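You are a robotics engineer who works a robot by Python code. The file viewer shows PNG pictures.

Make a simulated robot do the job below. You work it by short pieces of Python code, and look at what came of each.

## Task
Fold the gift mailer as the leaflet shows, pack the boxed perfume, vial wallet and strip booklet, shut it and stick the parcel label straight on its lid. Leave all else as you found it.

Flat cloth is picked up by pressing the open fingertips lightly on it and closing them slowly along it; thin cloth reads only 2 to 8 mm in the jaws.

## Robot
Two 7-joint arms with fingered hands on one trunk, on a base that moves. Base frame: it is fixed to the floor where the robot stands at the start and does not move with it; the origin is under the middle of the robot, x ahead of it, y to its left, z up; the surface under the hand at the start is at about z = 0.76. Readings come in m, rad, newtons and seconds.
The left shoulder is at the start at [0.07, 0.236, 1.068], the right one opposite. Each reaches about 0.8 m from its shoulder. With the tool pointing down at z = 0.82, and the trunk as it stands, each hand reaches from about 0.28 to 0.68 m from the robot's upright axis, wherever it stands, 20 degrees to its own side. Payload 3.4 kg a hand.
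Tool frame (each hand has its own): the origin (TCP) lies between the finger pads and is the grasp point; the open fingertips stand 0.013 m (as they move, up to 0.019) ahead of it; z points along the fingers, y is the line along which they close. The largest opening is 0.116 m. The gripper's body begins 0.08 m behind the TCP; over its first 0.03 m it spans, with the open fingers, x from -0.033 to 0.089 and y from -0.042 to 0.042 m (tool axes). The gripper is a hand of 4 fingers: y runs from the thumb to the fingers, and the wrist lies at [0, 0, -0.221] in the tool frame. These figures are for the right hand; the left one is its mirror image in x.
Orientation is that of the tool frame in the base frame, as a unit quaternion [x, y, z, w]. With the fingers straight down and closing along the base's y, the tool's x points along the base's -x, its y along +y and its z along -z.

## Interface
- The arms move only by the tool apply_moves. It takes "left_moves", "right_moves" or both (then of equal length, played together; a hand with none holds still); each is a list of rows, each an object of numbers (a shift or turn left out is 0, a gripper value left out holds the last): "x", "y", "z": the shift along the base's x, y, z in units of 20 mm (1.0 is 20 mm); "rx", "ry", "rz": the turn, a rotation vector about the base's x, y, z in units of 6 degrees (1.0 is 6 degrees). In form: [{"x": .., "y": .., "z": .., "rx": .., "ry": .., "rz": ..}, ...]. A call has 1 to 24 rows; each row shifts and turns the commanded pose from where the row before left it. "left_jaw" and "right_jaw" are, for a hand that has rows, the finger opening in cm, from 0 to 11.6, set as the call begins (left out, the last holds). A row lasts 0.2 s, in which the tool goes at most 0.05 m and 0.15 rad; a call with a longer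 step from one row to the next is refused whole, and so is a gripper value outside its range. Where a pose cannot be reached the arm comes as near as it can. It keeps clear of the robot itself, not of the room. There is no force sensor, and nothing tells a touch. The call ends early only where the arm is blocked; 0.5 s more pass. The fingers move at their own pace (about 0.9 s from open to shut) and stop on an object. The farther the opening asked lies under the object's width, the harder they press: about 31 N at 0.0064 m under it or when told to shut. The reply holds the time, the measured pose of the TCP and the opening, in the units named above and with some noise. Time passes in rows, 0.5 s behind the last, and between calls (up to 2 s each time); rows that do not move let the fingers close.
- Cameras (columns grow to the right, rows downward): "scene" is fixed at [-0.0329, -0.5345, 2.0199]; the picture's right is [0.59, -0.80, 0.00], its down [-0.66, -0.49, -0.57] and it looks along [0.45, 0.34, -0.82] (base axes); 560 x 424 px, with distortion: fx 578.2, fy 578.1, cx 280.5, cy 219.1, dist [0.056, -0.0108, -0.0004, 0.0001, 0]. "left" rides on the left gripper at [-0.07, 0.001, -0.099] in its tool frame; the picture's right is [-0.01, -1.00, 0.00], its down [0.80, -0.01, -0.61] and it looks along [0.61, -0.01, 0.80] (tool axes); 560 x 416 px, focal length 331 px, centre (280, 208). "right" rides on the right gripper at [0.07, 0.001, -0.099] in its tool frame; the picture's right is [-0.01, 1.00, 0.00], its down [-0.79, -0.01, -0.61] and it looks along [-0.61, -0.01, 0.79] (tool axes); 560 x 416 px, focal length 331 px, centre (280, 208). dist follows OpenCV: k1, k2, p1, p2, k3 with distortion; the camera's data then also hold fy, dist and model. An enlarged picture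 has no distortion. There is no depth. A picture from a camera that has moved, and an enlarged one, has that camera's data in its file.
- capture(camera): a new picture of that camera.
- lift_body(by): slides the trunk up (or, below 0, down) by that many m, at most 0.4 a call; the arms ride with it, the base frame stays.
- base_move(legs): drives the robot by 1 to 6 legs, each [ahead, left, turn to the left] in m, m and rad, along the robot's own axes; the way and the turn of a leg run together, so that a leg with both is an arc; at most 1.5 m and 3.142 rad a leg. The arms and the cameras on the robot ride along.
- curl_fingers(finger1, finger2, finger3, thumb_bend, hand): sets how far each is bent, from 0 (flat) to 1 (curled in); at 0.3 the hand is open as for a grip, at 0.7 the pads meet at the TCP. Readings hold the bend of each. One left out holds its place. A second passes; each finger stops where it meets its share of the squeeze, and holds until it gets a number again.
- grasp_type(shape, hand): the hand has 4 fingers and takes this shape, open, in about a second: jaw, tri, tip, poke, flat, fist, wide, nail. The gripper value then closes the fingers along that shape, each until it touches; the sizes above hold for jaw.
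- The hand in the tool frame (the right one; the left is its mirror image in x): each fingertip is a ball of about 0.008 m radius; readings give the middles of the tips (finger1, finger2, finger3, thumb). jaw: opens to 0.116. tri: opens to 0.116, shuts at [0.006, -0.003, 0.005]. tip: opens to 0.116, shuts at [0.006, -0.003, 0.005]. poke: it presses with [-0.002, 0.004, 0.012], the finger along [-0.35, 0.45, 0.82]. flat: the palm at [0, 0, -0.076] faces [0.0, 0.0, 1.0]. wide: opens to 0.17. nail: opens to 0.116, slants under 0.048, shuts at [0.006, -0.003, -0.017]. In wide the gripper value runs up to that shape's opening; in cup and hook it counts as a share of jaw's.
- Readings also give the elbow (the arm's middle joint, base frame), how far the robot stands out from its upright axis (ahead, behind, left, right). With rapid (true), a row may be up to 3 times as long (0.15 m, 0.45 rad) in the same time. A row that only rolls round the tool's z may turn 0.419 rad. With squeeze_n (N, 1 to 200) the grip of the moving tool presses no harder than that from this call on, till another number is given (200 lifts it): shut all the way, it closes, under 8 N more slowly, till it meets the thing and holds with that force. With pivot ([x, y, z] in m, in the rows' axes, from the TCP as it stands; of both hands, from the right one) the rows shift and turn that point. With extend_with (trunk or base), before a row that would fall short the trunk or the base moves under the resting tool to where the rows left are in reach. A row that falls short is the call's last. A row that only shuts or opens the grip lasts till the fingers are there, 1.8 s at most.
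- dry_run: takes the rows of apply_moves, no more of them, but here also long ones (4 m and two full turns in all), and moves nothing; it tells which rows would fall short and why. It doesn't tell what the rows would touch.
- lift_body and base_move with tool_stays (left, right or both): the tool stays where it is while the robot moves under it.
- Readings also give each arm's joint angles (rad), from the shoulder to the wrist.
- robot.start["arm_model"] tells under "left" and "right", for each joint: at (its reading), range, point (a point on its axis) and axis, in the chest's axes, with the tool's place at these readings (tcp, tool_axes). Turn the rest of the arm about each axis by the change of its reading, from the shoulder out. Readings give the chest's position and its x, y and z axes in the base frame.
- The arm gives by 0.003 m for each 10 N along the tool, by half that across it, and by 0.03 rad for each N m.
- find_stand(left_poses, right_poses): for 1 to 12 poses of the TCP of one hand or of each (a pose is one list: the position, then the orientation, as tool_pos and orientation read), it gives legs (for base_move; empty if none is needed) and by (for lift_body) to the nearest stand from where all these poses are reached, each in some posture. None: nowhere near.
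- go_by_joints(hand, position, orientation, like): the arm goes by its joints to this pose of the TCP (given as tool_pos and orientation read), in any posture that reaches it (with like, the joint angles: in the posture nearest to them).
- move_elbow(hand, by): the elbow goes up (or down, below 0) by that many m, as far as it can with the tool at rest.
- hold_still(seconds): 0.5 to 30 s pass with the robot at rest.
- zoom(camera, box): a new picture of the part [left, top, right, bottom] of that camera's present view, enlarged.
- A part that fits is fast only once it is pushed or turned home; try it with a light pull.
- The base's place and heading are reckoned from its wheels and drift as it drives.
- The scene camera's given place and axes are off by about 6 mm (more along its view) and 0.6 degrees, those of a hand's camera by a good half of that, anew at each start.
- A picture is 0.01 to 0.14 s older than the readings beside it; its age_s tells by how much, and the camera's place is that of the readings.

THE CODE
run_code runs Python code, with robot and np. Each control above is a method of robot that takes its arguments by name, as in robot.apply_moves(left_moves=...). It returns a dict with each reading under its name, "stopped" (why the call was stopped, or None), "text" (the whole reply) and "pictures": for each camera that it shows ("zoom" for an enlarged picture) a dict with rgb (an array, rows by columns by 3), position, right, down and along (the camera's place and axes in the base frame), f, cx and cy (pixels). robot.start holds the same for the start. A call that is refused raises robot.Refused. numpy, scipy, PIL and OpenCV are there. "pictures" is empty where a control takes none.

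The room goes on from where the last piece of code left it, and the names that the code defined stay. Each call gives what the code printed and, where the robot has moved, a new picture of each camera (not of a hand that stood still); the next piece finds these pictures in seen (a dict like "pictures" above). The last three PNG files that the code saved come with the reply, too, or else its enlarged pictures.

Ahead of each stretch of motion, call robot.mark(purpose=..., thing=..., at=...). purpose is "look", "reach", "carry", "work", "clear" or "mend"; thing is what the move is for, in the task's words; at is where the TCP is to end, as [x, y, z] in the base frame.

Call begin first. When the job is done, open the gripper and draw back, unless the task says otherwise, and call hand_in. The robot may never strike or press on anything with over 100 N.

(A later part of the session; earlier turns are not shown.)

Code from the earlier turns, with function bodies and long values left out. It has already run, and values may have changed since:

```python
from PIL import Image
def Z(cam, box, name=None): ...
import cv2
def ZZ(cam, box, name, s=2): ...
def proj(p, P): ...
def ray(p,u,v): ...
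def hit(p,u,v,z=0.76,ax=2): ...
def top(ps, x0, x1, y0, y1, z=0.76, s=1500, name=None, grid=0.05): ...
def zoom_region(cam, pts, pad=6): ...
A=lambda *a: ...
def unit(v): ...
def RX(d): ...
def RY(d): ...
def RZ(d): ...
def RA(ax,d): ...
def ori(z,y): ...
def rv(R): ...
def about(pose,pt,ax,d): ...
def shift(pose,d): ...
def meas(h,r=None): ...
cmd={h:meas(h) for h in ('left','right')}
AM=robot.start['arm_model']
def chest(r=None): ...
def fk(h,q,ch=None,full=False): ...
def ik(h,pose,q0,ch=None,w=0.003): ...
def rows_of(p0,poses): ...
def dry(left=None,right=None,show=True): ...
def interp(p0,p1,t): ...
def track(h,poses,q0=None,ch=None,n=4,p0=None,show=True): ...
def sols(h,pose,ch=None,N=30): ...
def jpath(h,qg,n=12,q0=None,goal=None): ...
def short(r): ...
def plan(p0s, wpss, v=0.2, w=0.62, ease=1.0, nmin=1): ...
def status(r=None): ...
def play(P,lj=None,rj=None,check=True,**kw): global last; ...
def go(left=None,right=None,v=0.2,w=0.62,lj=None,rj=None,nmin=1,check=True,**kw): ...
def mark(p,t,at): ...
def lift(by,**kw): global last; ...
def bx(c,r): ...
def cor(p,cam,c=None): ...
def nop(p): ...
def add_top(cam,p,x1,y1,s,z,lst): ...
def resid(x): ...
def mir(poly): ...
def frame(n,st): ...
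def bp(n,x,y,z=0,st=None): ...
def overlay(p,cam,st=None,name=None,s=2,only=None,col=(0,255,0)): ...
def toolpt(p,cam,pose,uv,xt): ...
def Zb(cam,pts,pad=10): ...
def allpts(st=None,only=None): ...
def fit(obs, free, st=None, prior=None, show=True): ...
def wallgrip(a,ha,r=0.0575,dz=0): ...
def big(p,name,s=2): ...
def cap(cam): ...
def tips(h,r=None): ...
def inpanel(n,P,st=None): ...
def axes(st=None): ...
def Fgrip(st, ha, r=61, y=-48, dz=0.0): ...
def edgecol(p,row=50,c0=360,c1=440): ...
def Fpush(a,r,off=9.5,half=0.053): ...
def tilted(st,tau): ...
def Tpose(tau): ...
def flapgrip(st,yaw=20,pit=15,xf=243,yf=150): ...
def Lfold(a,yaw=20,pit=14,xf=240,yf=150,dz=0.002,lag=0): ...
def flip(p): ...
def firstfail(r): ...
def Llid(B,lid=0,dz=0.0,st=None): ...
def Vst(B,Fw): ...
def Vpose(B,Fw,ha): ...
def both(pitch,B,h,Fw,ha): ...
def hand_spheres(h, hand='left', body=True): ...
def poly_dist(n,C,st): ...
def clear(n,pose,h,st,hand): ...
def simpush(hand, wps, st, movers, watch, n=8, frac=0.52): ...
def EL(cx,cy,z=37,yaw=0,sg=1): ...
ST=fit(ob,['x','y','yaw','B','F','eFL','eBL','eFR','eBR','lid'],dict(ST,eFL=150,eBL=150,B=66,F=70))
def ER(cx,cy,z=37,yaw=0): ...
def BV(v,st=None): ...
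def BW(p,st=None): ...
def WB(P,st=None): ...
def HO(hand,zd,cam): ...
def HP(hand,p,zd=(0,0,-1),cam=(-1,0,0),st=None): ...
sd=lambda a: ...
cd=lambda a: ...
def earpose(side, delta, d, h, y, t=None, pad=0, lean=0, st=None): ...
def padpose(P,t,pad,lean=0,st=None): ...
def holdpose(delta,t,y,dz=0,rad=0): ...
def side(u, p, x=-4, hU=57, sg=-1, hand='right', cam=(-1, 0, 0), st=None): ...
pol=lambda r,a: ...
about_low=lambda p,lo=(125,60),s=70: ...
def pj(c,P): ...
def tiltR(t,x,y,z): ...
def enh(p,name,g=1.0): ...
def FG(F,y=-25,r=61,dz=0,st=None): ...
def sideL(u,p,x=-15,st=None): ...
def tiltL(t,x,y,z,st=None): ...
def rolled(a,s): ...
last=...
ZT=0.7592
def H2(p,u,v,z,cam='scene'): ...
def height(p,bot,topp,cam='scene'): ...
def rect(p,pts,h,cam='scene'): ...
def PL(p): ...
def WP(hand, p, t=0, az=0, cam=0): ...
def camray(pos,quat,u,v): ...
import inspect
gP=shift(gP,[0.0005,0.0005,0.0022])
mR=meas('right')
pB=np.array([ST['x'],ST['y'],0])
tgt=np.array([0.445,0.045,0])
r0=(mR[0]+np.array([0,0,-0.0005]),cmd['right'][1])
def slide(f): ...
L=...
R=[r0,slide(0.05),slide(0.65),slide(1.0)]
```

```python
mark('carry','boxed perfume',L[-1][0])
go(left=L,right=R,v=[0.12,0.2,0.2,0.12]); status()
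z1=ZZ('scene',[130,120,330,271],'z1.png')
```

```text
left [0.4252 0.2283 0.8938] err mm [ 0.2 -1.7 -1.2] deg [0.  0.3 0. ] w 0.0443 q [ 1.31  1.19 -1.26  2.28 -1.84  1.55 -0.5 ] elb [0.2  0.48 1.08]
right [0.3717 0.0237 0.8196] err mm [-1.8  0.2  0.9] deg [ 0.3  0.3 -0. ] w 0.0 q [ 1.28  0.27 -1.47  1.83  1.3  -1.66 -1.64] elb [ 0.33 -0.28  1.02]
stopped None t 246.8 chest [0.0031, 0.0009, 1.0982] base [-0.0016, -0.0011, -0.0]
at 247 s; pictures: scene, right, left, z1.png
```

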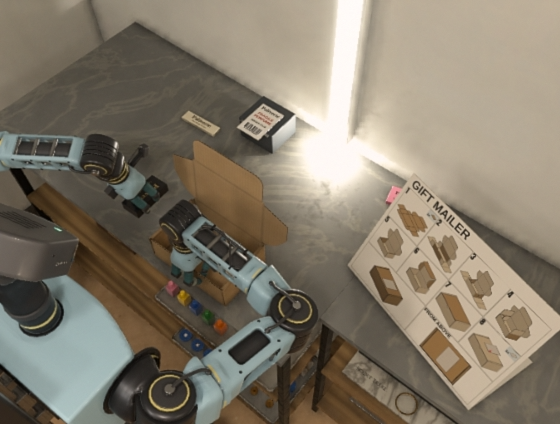

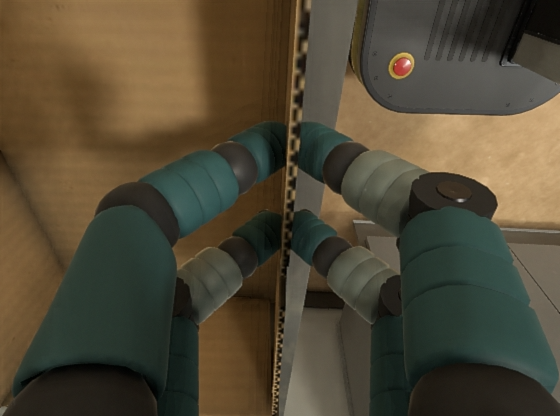

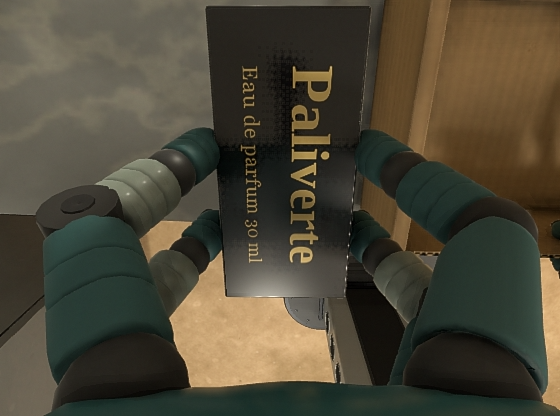

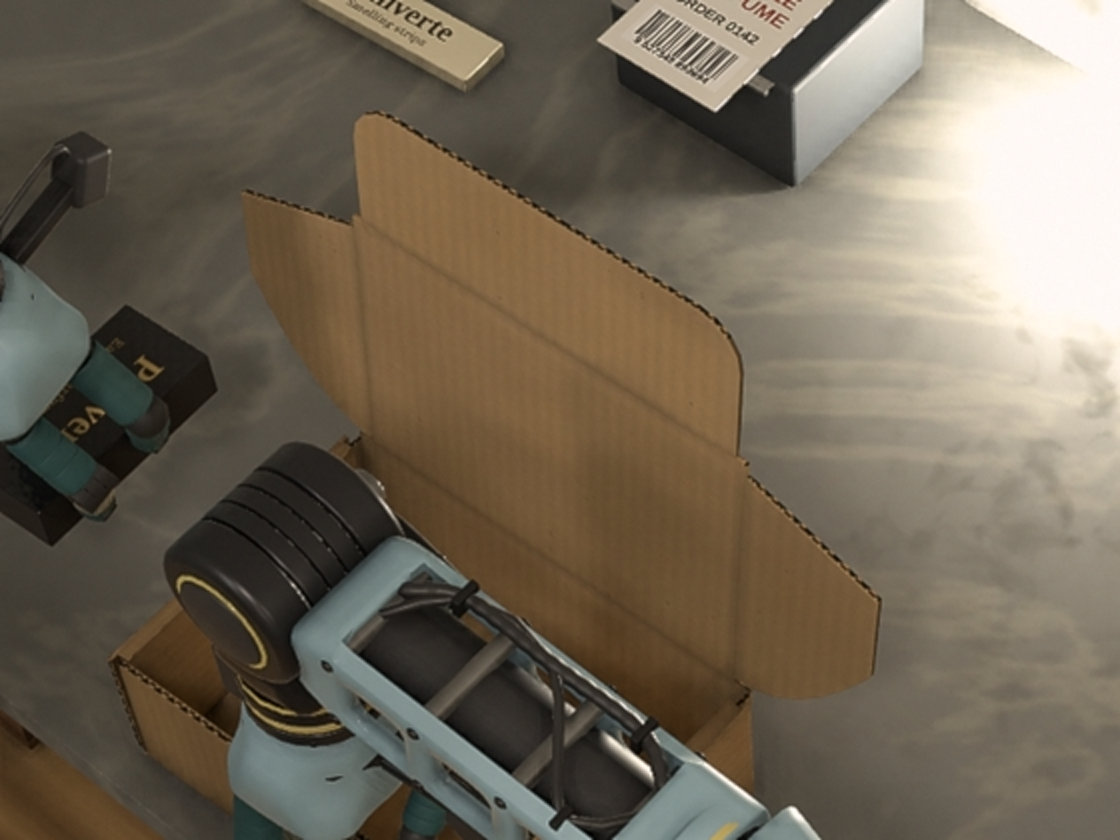

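```python
obs=[(z1,'scene',2,[(243,190,'dL',269,174.9),(252,273,'dL',218.5,174.9),(352,222,'dL',293.5,105.4),(356,216,'lid',301,105.4),(747,462,'lid',301,-105.4),(880,599,'dR',269,-174.9),(874,674,'dR',218.5,-174.9),(450,156,'tuck',373.4,79,373.4,-79),(650,277,'tuck',373.4,79,373.4,-79),(347,438,'B',154.1,113.3),(750,692,'B',154.1,-113.3),(117,658,'F',-153.4,113.3),(143,748,'F',-75,113.3)])]
ST.update(x=0.445,y=0.045,yaw=0)
S1=fit(obs,['x','y','yaw','F','B','lid','dL','dR','tuck'])
ST.update({k:S1[k] for k in ('x','y','yaw','F','B','lid')})
z2=ZZ('scene',[350,150,450,225],'z2.png'); enh(z2,'z2e.png',0.7)
z3=ZZ('scene',[320,110,560,291],'z3.png')
```

```text
{'x': (0.4429, 0.0014), 'y': (0.0464, 0.0007), 'yaw': (-0.9, 0.3), 'F': (90.9, 1.3), 'B': (87.8, 1.8), 'lid': (-4.6, 2.6), 'dL': (-1.6, 1.4), 'dR': (-1.7, 1.6), 'tuck': (2.1, 1.6)}
res mm [0.9 1.8 1.8 1.6 0.2 0.9 1.  0.4 0.4 3.6 2.9 1.  3.4]
at 247 s; pictures: z2.png, z2e.png, z3.png
```

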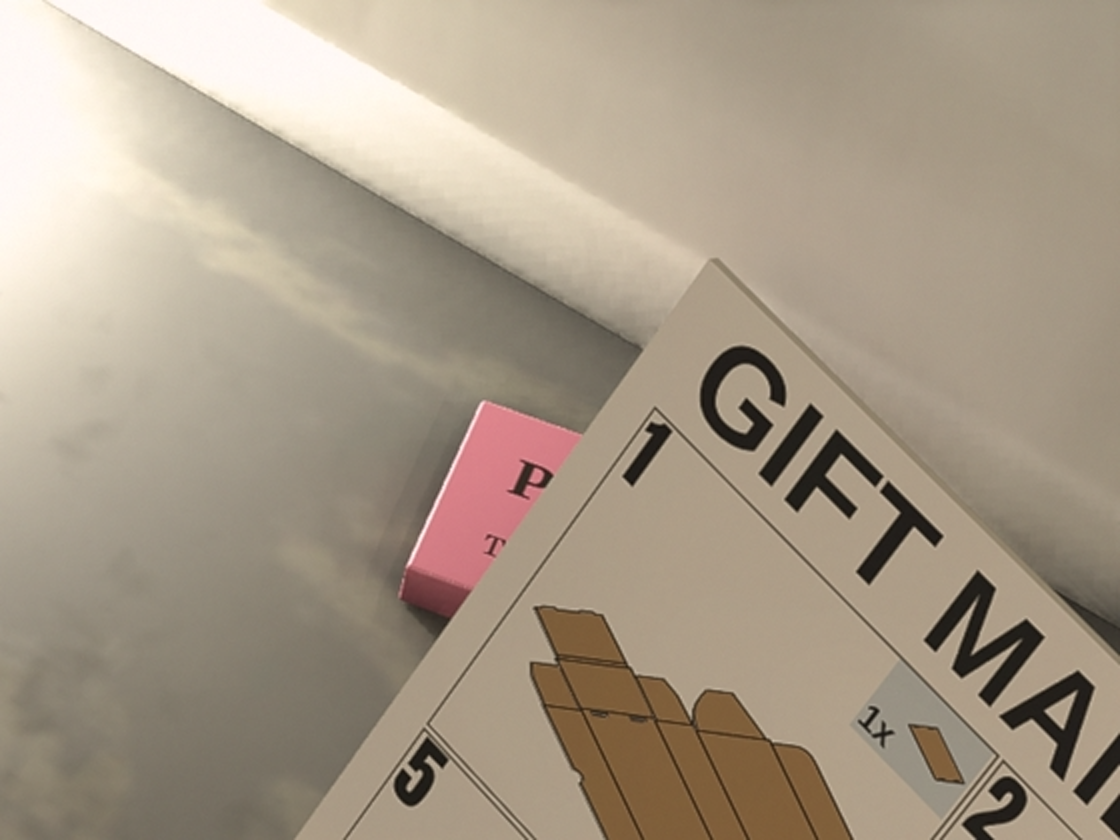

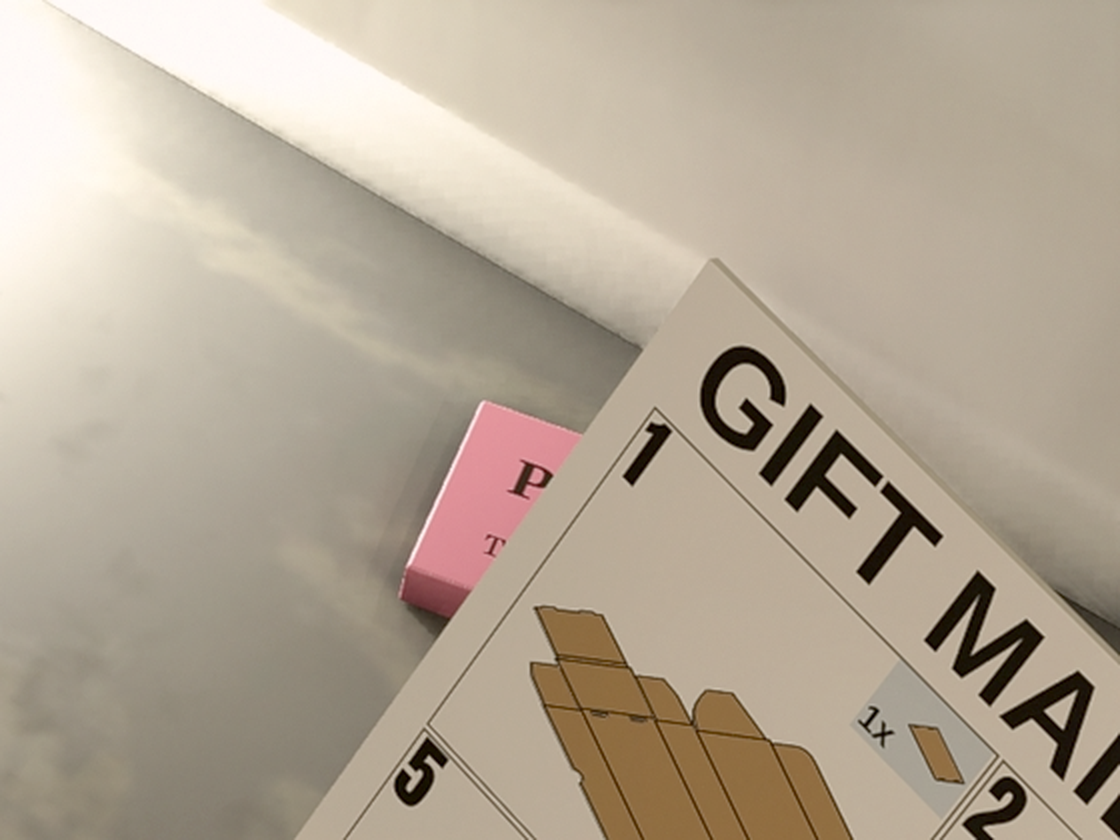

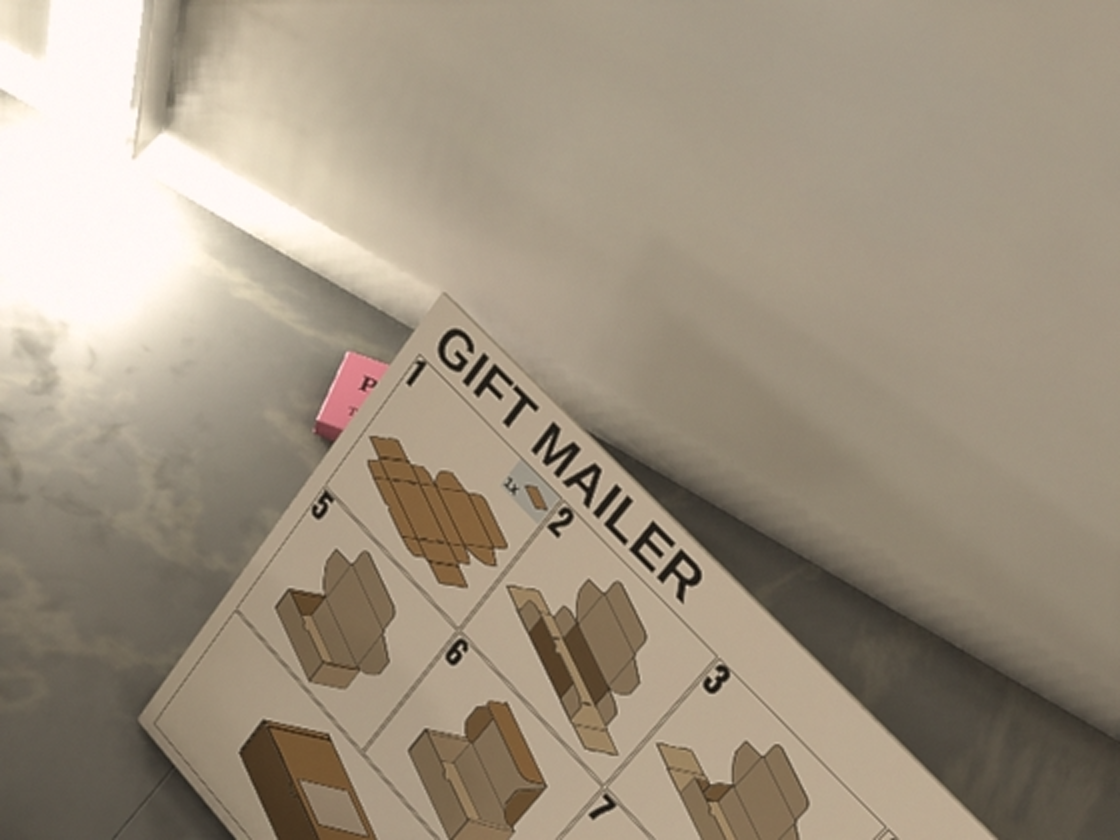

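```python
for uv in ((484,401),(405,567),(581,434),(470,590)): print('wallet top',H2(z2,*uv,ZT+.0127).round(4))
print('bottom',H2(z2,400,597,ZT).round(4))
for uv in ((50,4),(300,152),(640,350),(1110,622)): print('table back',H2(z2,*uv,ZT).round(4))
for uv in ((135,157),(413,331),(1100,727)): print('table back z3',H2(z3,*uv,ZT).round(4))
print('wall jog',H2(z3,163,132,ZT).round(4), 'leaflet bl',H2(z3,139,718,ZT).round(4))
print({k:(v if k!='axis' and k!='point' else np.round(v,3).tolist()) for k,v in AM['right'].items()})
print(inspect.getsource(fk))
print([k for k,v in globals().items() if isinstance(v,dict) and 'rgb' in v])
print(last['text'][-900:])
```

```text
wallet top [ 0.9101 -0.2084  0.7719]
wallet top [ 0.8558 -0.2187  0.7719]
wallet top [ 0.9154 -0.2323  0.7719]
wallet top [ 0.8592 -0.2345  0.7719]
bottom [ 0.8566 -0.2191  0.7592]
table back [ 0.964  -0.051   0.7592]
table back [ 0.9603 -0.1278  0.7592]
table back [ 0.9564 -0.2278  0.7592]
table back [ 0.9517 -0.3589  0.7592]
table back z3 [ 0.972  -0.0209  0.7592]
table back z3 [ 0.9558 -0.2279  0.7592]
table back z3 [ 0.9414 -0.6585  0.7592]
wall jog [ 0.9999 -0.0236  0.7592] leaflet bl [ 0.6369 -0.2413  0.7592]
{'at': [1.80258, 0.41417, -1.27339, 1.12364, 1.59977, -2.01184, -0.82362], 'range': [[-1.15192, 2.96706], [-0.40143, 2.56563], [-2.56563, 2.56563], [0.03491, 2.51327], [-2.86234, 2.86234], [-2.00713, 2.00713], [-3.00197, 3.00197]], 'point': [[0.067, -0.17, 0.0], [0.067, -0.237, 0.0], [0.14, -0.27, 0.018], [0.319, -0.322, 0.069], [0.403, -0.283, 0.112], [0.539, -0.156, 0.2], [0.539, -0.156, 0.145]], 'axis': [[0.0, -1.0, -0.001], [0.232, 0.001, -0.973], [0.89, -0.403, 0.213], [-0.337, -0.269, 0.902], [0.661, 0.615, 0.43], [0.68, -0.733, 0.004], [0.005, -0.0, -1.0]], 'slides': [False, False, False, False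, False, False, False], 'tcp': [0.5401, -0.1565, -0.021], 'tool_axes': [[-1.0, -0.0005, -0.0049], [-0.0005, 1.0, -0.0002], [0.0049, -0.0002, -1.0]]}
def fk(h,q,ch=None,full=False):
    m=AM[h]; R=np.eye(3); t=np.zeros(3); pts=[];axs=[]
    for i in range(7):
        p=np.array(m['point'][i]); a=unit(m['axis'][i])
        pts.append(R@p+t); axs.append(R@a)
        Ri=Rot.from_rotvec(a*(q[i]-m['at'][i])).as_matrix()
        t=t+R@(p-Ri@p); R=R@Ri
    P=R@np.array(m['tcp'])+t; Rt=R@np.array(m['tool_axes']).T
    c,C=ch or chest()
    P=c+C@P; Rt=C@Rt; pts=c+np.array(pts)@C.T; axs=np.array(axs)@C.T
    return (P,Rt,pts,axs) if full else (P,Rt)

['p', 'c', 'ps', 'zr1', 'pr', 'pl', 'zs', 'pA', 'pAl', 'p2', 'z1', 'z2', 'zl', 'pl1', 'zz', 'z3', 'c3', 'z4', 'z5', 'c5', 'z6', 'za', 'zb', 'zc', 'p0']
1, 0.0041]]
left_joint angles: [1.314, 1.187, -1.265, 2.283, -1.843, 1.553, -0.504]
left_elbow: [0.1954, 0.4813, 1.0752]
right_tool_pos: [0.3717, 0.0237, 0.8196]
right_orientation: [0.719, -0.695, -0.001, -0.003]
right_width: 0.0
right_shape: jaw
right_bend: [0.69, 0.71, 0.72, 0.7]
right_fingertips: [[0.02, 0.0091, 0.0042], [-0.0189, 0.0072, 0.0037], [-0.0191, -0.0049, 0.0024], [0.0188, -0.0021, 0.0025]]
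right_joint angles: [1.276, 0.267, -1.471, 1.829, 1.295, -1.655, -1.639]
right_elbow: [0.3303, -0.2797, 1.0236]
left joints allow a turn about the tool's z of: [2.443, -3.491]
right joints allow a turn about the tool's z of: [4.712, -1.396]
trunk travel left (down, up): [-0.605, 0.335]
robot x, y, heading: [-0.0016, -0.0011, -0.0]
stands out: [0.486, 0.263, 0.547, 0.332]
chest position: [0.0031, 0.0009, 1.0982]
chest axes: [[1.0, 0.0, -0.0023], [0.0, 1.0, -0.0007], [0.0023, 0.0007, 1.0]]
at 247 s; pictures: none, as the robot has not moved
```

```python
by=ST['yaw']
r0=cmd['right']
Rw=[shift(r0,[0,-0.002,0.055]),WP('right',[0.40,-0.08,0.905],0,0,-135),WP('right',[0.45,-0.19,0.92],0,0,-175),WP('right',[0.58,-0.26,0.93],0,0,150)]
def LP(x,y,z): return WP('left',BW([x,y,z]),16,by,by)
Lw=[cmd['left'],WP('left',[0.428,0.20,0.893],16,0,0),LP(-6,90,128),LP(-4,44,118)]
dry(left=Lw,right=Rw); track('right',Rw); track('left',Lw+[LP(-4,44,22)]);
```

```text
every row is in reach
left fingertips at the last pose, as now bent (base frame): [[0.459, 0.119, 0.879], [0.423, 0.12, 0.869], [0.421, 0.06, 0.869], [0.458, 0.06, 0.879]]
right fingertips at the last pose, as now bent (base frame): [[0.566, -0.243, 0.926], [0.598, -0.263, 0.927], [0.592, -0.274, 0.927], [0.56, -0.253, 0.927]]
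[0.3735 0.0215 0.8737] q [ 1.36  0.25 -1.39  1.84  1.39 -1.75 -1.63] err 0.000 elbow [ 0.34 -0.28  1.05]
[ 0.4   -0.08   0.905] q [ 1.35  0.58 -1.25  1.98  1.47 -1.82 -1.  ] err 0.000 elbow [ 0.31 -0.36  1.05]
[ 0.45 -0.19  0.92] q [ 1.34  0.84 -1.17  1.89  1.5  -1.84 -0.65] err 0.000 elbow [ 0.27 -0.42  1.06]
[ 0.58 -0.26  0.93] q [ 1.46  0.63 -1.2   1.17  1.36 -1.82 -0.55] err 0.000 elbow [ 0.31 -0.38  1.08]
[0.425 0.23  0.895] q [ 1.31  1.2  -1.26  2.28 -1.84  1.55 -0.51] err 0.000 elbow [0.19 0.48 1.07]
[0.428 0.2   0.893] q [ 1.32  1.08 -1.28  2.26 -1.87  1.58 -0.43] err 0.000 elbow [0.22 0.46 1.07]
[0.4383 0.1365 0.8885] q [ 1.34  0.83 -1.32  2.16 -1.92  1.64 -0.31] err 0.000 elbow [0.27 0.42 1.06]
[0.4396 0.0905 0.8785] q [ 1.34  0.66 -1.36  2.09 -1.97  1.66 -0.22] err 0.000 elbow [0.3  0.38 1.05]
[0.4396 0.0905 0.7825] q [ 1.19  0.66 -1.51  2.02 -2.19  1.48 -0.21] err 0.000 elbow [0.29 0.38 1.01]
at 247 s; pictures: scene
```

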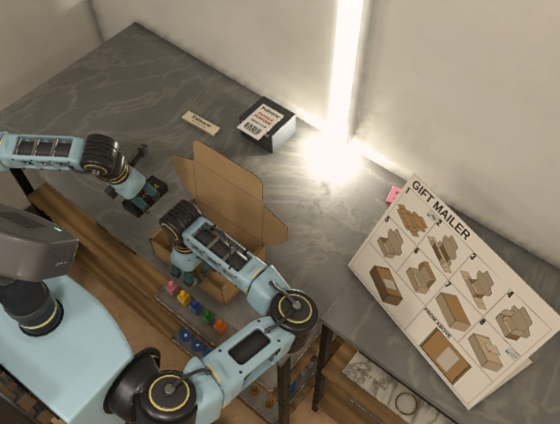

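```python
mark('carry','boxed perfume',Lw[-1][0])
P=plan(cmd,{'left':Lw,'right':Rw},v=[0.12,0.2,0.2,0.2],w=0.7)
for h in P: P[h]=[cmd[h]]*3+P[h]
print(len(P['left']))
play(P,rj=4.0); status()
pl=cap('left'); overlay(pl,'left',ST,'pl.png',only=['base','F','B','sL','iL','iR','sR'])
z1=ZZ('scene',[130,130,330,281],'z1.png')
```

```text
22
left [0.44   0.0885 0.8766] err mm [ 0.4 -2.  -1.9] deg [ 0.1 -0.1 -0.2] w 0.0443 q [ 1.33  0.66 -1.36  2.1  -1.99  1.66 -0.22] elb [0.3  0.38 1.05]
right [ 0.5781 -0.2586  0.9292] err mm [-1.9  1.4 -0.8] deg [-0.1  0.   0.1] w 0.0395 q [ 1.5   0.66 -1.27  1.21  1.42 -1.79 -0.52] elb [ 0.3  -0.38  1.09]
stopped None t 253.3 chest [0.0033, -0.0005, 1.1003] base [-0.0016, -0.0011, -0.0]
at 253 s; pictures: scene, right, left, pl.png, z1.png
```

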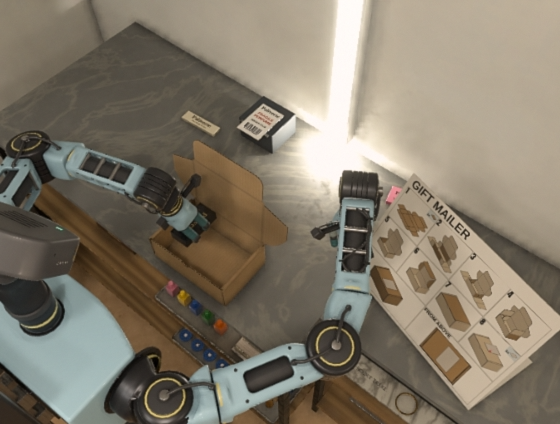

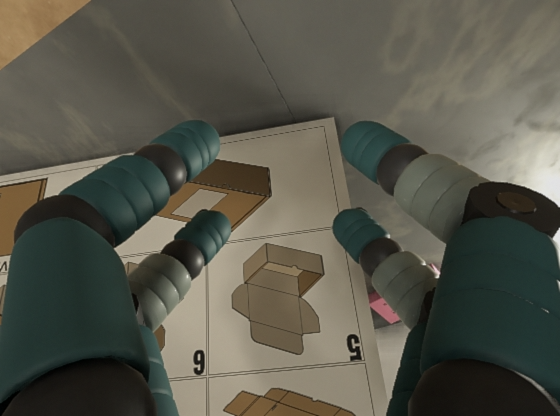

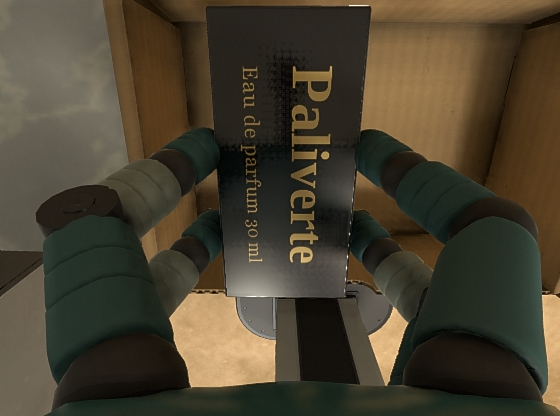

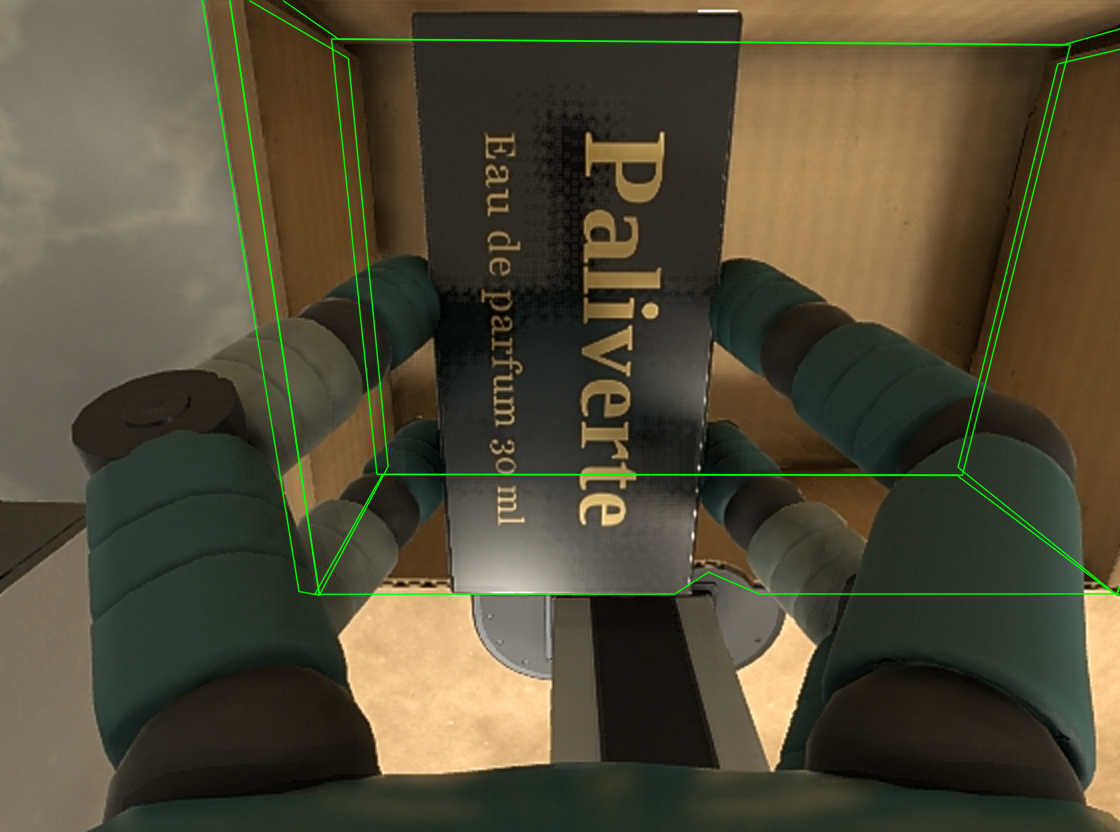

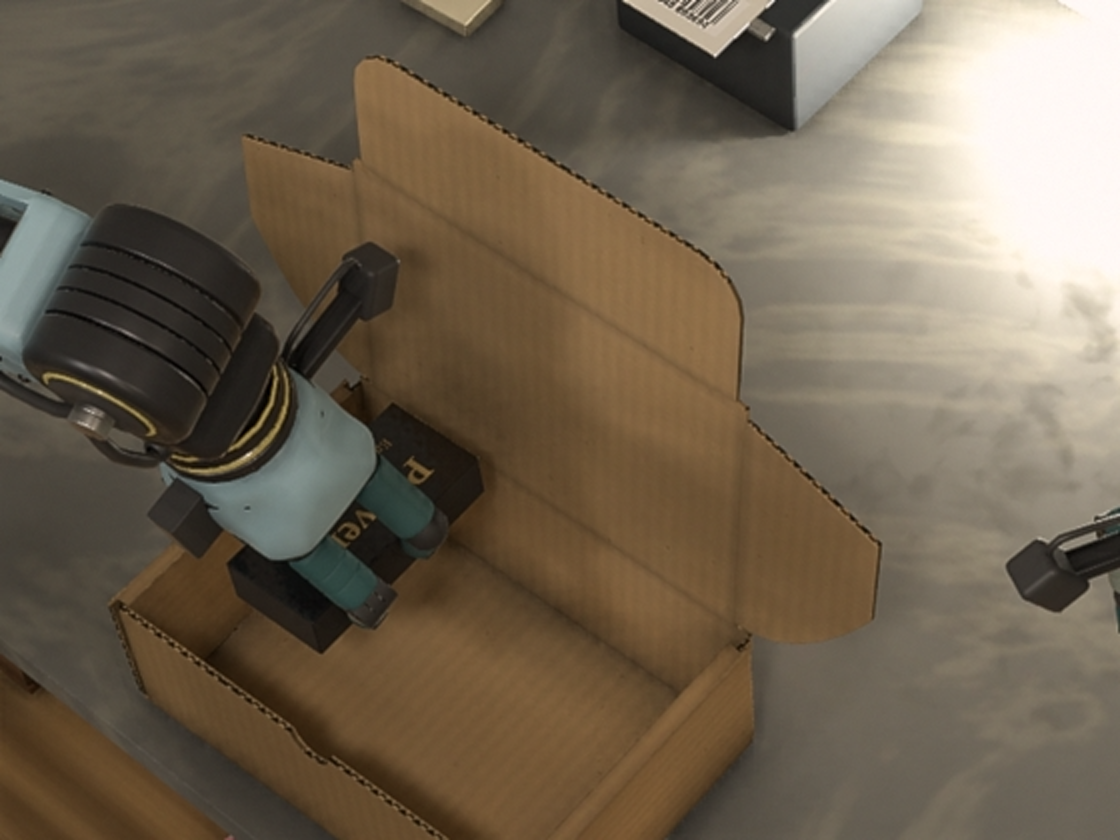

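```python
pP=LP(-4,42,22.6)
mark('carry','boxed perfume',pP[0])
go(left=[LP(-4,42,40),pP],v=[0.13,0.05]); status()
print(WB(meas('left')[0]).round(1))
z1=ZZ('scene',[140,190,290,303],'z1.png')
```

```text
left [0.4385 0.0866 0.7839] err mm [-1.1 -1.9  0.8] deg [ 0.1 -0.1 -0.2] w 0.0443 q [ 1.18  0.65 -1.5   2.03 -2.2   1.49 -0.21] elb [0.29 0.38 1.01]
right [ 0.5781 -0.2585  0.9293] err mm [-1.9  1.5 -0.7] deg [-0.1  0.   0.1] w 0.0395 q [ 1.5   0.66 -1.27  1.21  1.42 -1.79 -0.52] elb [ 0.3  -0.38  1.09]
stopped None t 254.9 chest [0.0032, -0.0006, 1.1004] base [-0.0016, -0.0011, -0.0]
[-5.  40.1 23.4]
at 255 s; pictures: scene, left, z1.png
```

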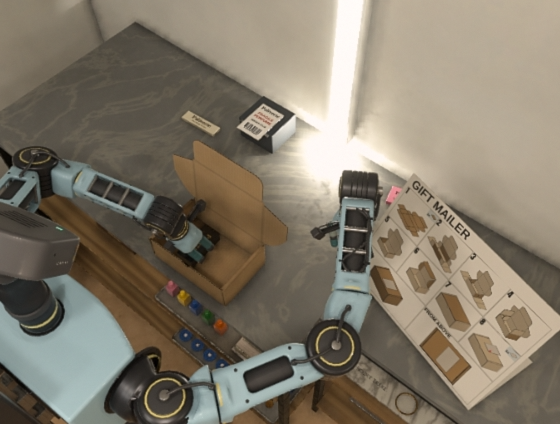

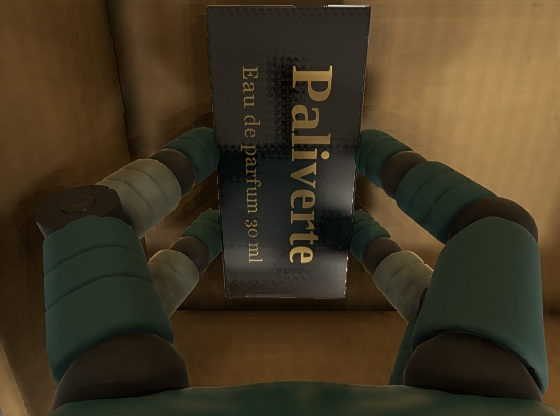

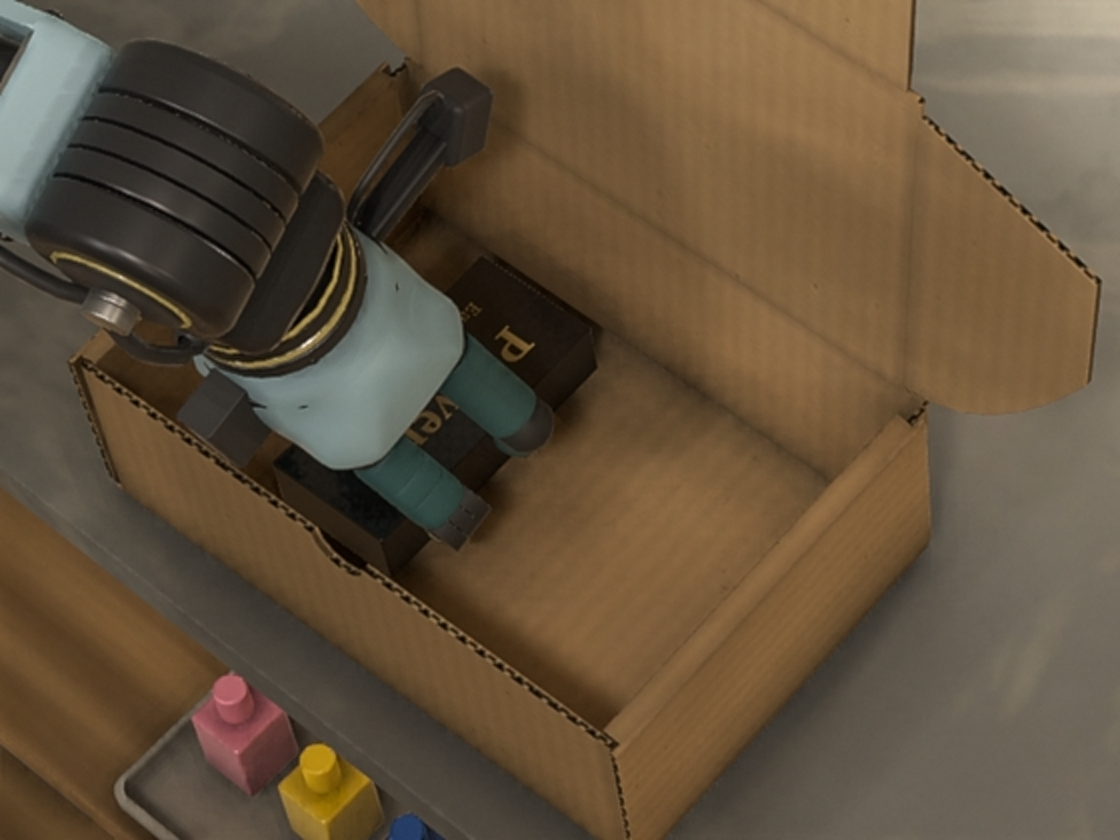

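```python
Lw=[LP(-6,40,118),WP('left',[0.37,0.22,0.92],8,0,-10),WP('left',[0.18,0.48,0.93],0,0,-50)]
dry(left=Lw); track('left',Lw)
mark('clear','boxed perfume',Lw[-1][0])
P=plan(cmd,{'left':Lw},v=[0.15,0.22,0.24],w=0.7); P['left']=[cmd['left']]*3+P['left']
play(P,lj=6.0); status()
```

```text
left hand would fall short: row 3 (row 3: joint 4 at its end (1 is at the shoulder); short by 0.22 m and 0.471 rad; another posture of the arm reaches the last pose; with extend_with the robot looks for a place from which the rows are in reach)
left fingertips at the last pose, as now bent (base frame): [[0.215, 0.483, 0.926], [0.191, 0.513, 0.926], [0.145, 0.474, 0.925], [0.17, 0.446, 0.926]]
[0.4375 0.0865 0.8785] q [ 1.33  0.65 -1.36  2.09 -1.98  1.67 -0.22] err 0.000 elbow [0.3  0.38 1.05]
[0.37 0.22 0.92] q [ 1.35  1.21 -1.19  2.37 -1.63  1.69 -0.61] err 0.000 elbow [0.19 0.48 1.08]
[0.18 0.48 0.93] q [ 1.5   2.44 -1.35  2.36 -1.4   1.66 -2.51] err 0.007 elbow [-0.12  0.43  1.12]
NOT RUN: left hand would fall short: row 13, 14 (row 13: joint 4 at its end (1 is at the shoulder); short by 0.012 m and 0.017 rad; another posture of the arm reaches the last pose; with extend_with the robot looks for a place from which the rows are in reach)
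left fingertips at the last pose, as now bent (base frame): [[0.215, 0.483, 0.925], [0.191, 0.512, 0.925], [0.145, 0.474, 0.925], [0.17, 0.446, 0.925]]
left [0.4385 0.0866 0.7839] err mm [-1.1 -1.9  0.8] deg [ 0.1 -0.1 -0.2] w 0.0443 q [ 1.18  0.65 -1.5   2.03 -2.2   1.49 -0.21] elb [0.29 0.38 1.01]
right [ 0.5781 -0.2585  0.9293] err mm [-1.9  1.5 -0.7] deg [-0.1  0.   0.1] w 0.0395 q [ 1.5   0.66 -1.27  1.21  1.42 -1.79 -0.52] elb [ 0.3  -0.38  1.09]
stopped None t 254.9 chest [0.0032, -0.0006, 1.1004] base [-0.0016, -0.0011, -0.0]
at 255 s; pictures: scene
```

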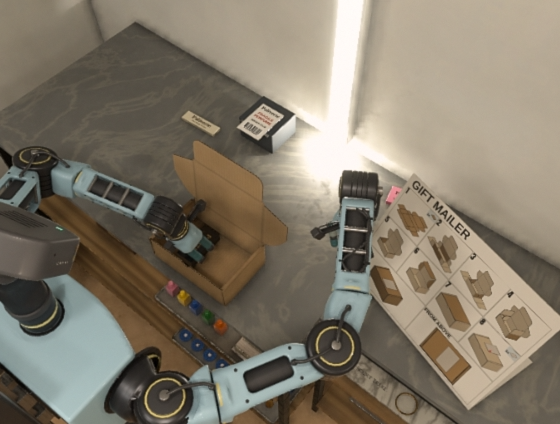

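```python
Lw=[LP(-6,40,118),WP('left',[0.405,0.22,0.91],8,0,15),WP('left',[0.335,0.385,0.925],0,0,60),WP('left',[0.18,0.50,0.93],0,0,110)]
track('left',Lw)
mark('clear','boxed perfume',Lw[-1][0])
P=plan(cmd,{'left':Lw},v=[0.15,0.22,0.24,0.24],w=0.72); P['left']=[cmd['left']]*3+P['left']; print(len(P['left']))
play(P,lj=6.0); status()
```

```text
[0.4375 0.0865 0.8785] q [ 1.33  0.65 -1.36  2.09 -1.98  1.67 -0.22] err 0.000 elbow [0.3  0.38 1.05]
[0.405 0.22  0.91 ] q [ 1.31  1.13 -1.19  2.23 -1.69  1.68 -0.24] err 0.000 elbow [0.21 0.47 1.08]
[0.335 0.385 0.925] q [ 1.31  1.72 -1.17  2.22 -1.45  1.66 -0.01] err 0.000 elbow [0.06 0.51 1.12]
[0.18 0.5  0.93] q [ 1.39  2.44 -1.31  2.29 -1.37  1.58  0.22] err 0.000 elbow [-0.12  0.43  1.14]
22
left [0.18   0.4992 0.9292] err mm [ 0.  -0.8 -0.8] deg [-0.   0.2 -0.6] w 0.0597 q [ 1.37  2.46 -1.29  2.3  -1.35  1.58  0.21] elb [-0.12  0.43  1.14]
right [ 0.5778 -0.2576  0.9297] err mm [-2.2  2.4 -0.3] deg [-0.2  0.1  0.1] w 0.0395 q [ 1.51  0.65 -1.27  1.19  1.42 -1.79 -0.53] elb [ 0.3  -0.38  1.09]
stopped None t 261.2 chest [0.001, 0.0003, 1.096] base [-0.0016, -0.0011, -0.0]
at 261 s; pictures: scene, left
```

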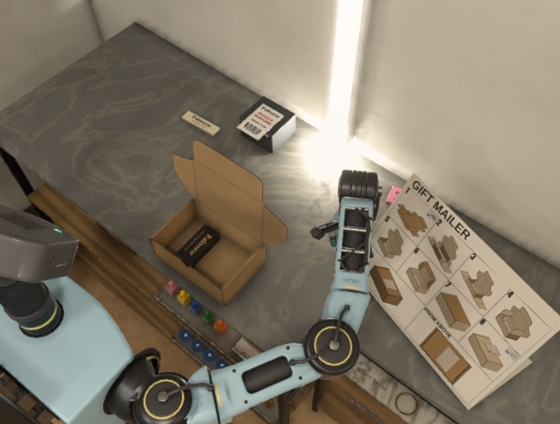

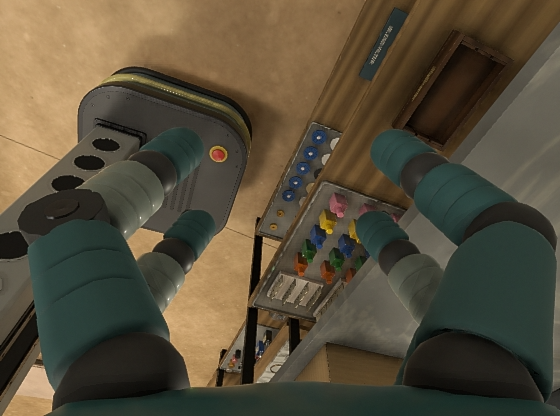

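```python
pl=cap('left'); c=cor(pl,'left')
im=cv2.resize(pl['rgb'],None,fx=2,fy=2,interpolation=cv2.INTER_CUBIC).copy()
for z,col in((0.02,(255,0,0)),(0.15,(0,255,0)),(0.25,(0,255,255))):
    C=np.array([[0.263*cd(a),0.263*sd(a),z] for a in range(0,361,6)])
    cv2.polylines(im,[(proj(c,C)*2).astype(np.int32)],False,col,1)
Image.fromarray(im).save('pl.png')
print(last['stands out'])
pr=cap('right'); big(pr,'pr.png')
zr=ZZ('right',[340,260,460,350],'zr.png')
```

```text
[0.634, 0.263, 0.592, 0.45]
at 261 s; pictures: pl.png, pr.png, zr.png
```

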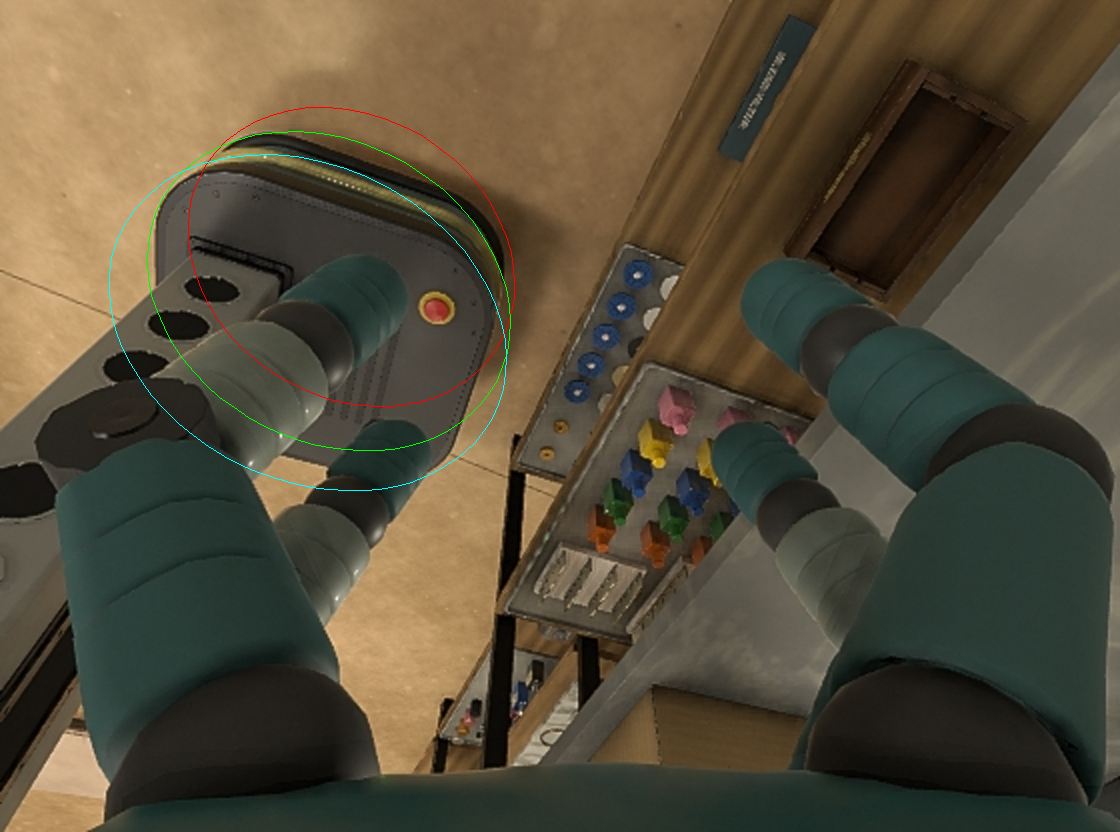

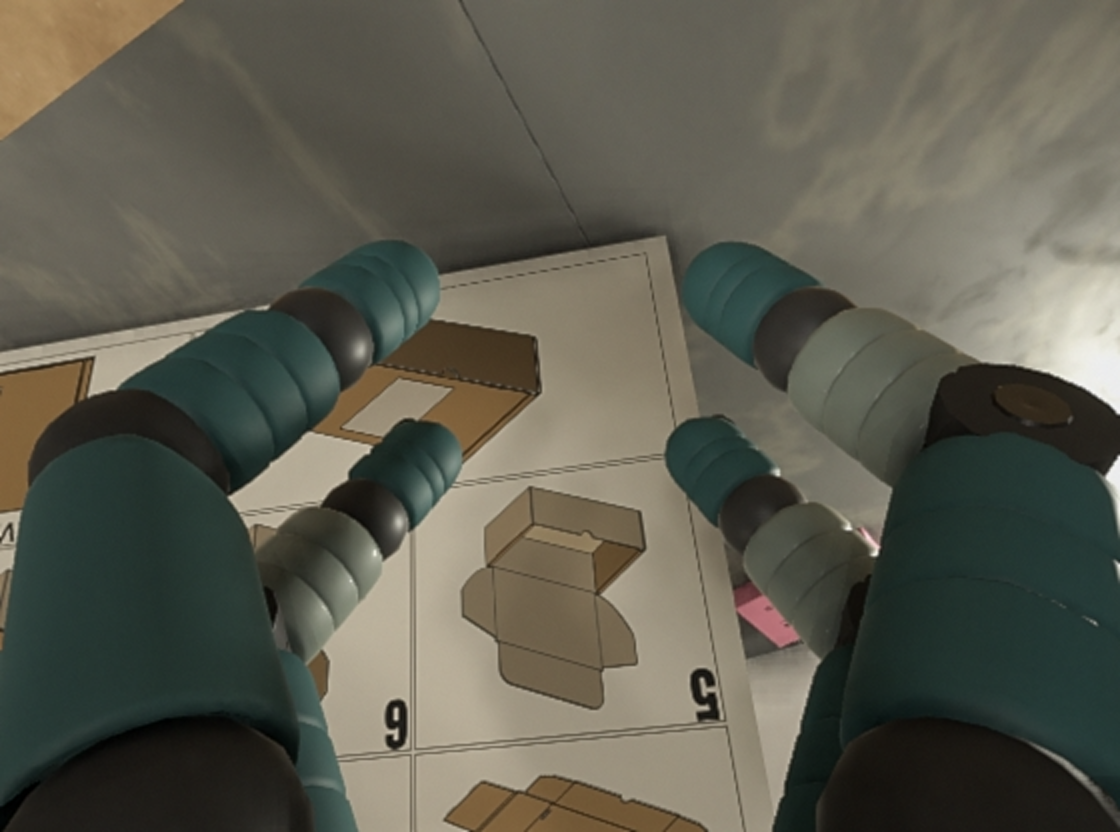

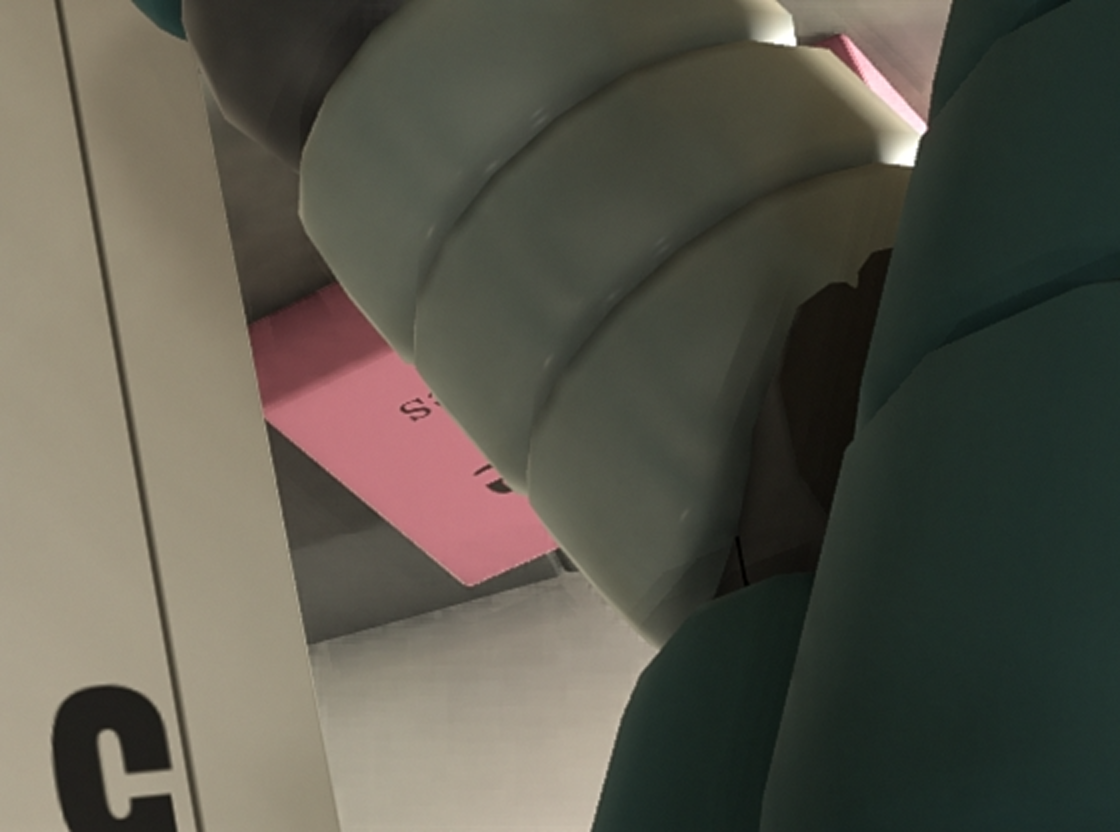

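```python
zw=ZT+.0127
for uv in ((470,586),(262,415),(843,36),(555,549),(395,346)): print(H2(zr,*uv,zw,'right').round(4))
print('leaflet BL by right cam',H2(pr,666,236,ZT,'right').round(4))
# shelf edges
for nm,uvs in (('low',[(733,0),(513,470)]),('mid',[(830,0),(497,612)])):
    for z in (0.15,0.25,0.35,0.45,0.55): print(nm,z,[H2(pl,u,v,z,'left')[:2].round(3).tolist() for u,v in uvs])
from scipy.spatial import cKDTree
BL=np.array([0.637,-0.2413,ZT]); TL=np.array([0.777,-0.293,1.022]); U=unit(np.array([-0.147,-0.398,0])); RF=BL+0.19*np.array([cd(-20),sd(-20),0])
pts=[]
for a in np.linspace(0,1,40):
    for s in np.linspace(0,0.42,43): pts+= [BL+(TL-BL)*a+U*s, RF+(TL-RF)*a+U*s]
LEAF=cKDTree(np.array(pts))
from matplotlib.path import Path
```

```text
[ 0.9284 -0.2958  0.7719]
[ 0.8752 -0.3069  0.7719]
[ 0.8404 -0.2185  0.7719]
[ 0.9258 -0.2823  0.7719]
[ 0.8701 -0.2861  0.7719]
leaflet BL by right cam [ 0.6345 -0.2416  0.7592]
low 0.15 [[0.364, 0.561], [0.343, -0.203]]
low 0.25 [[0.34, 0.562], [0.322, -0.116]]
low 0.35 [[0.316, 0.562], [0.3, -0.028]]
low 0.45 [[0.291, 0.563], [0.278, 0.059]]
low 0.55 [[0.267, 0.563], [0.256, 0.146]]
mid 0.15 [[0.467, 0.598], [0.434, -0.605]]
mid 0.25 [[0.431, 0.595], [0.402, -0.472]]
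mid 0.35 [[0.396, 0.591], [0.37, -0.339]]
mid 0.45 [[0.36, 0.588], [0.338, -0.206]]
mid 0.55 [[0.324, 0.584], [0.306, -0.073]]
Traceback (most recent call last):
  File "code146", line 13, in <module>
    from matplotlib.path import Path
ModuleNotFoundError: No module named 'matplotlib'
at 261 s; pictures: none, as the robot has not moved
```

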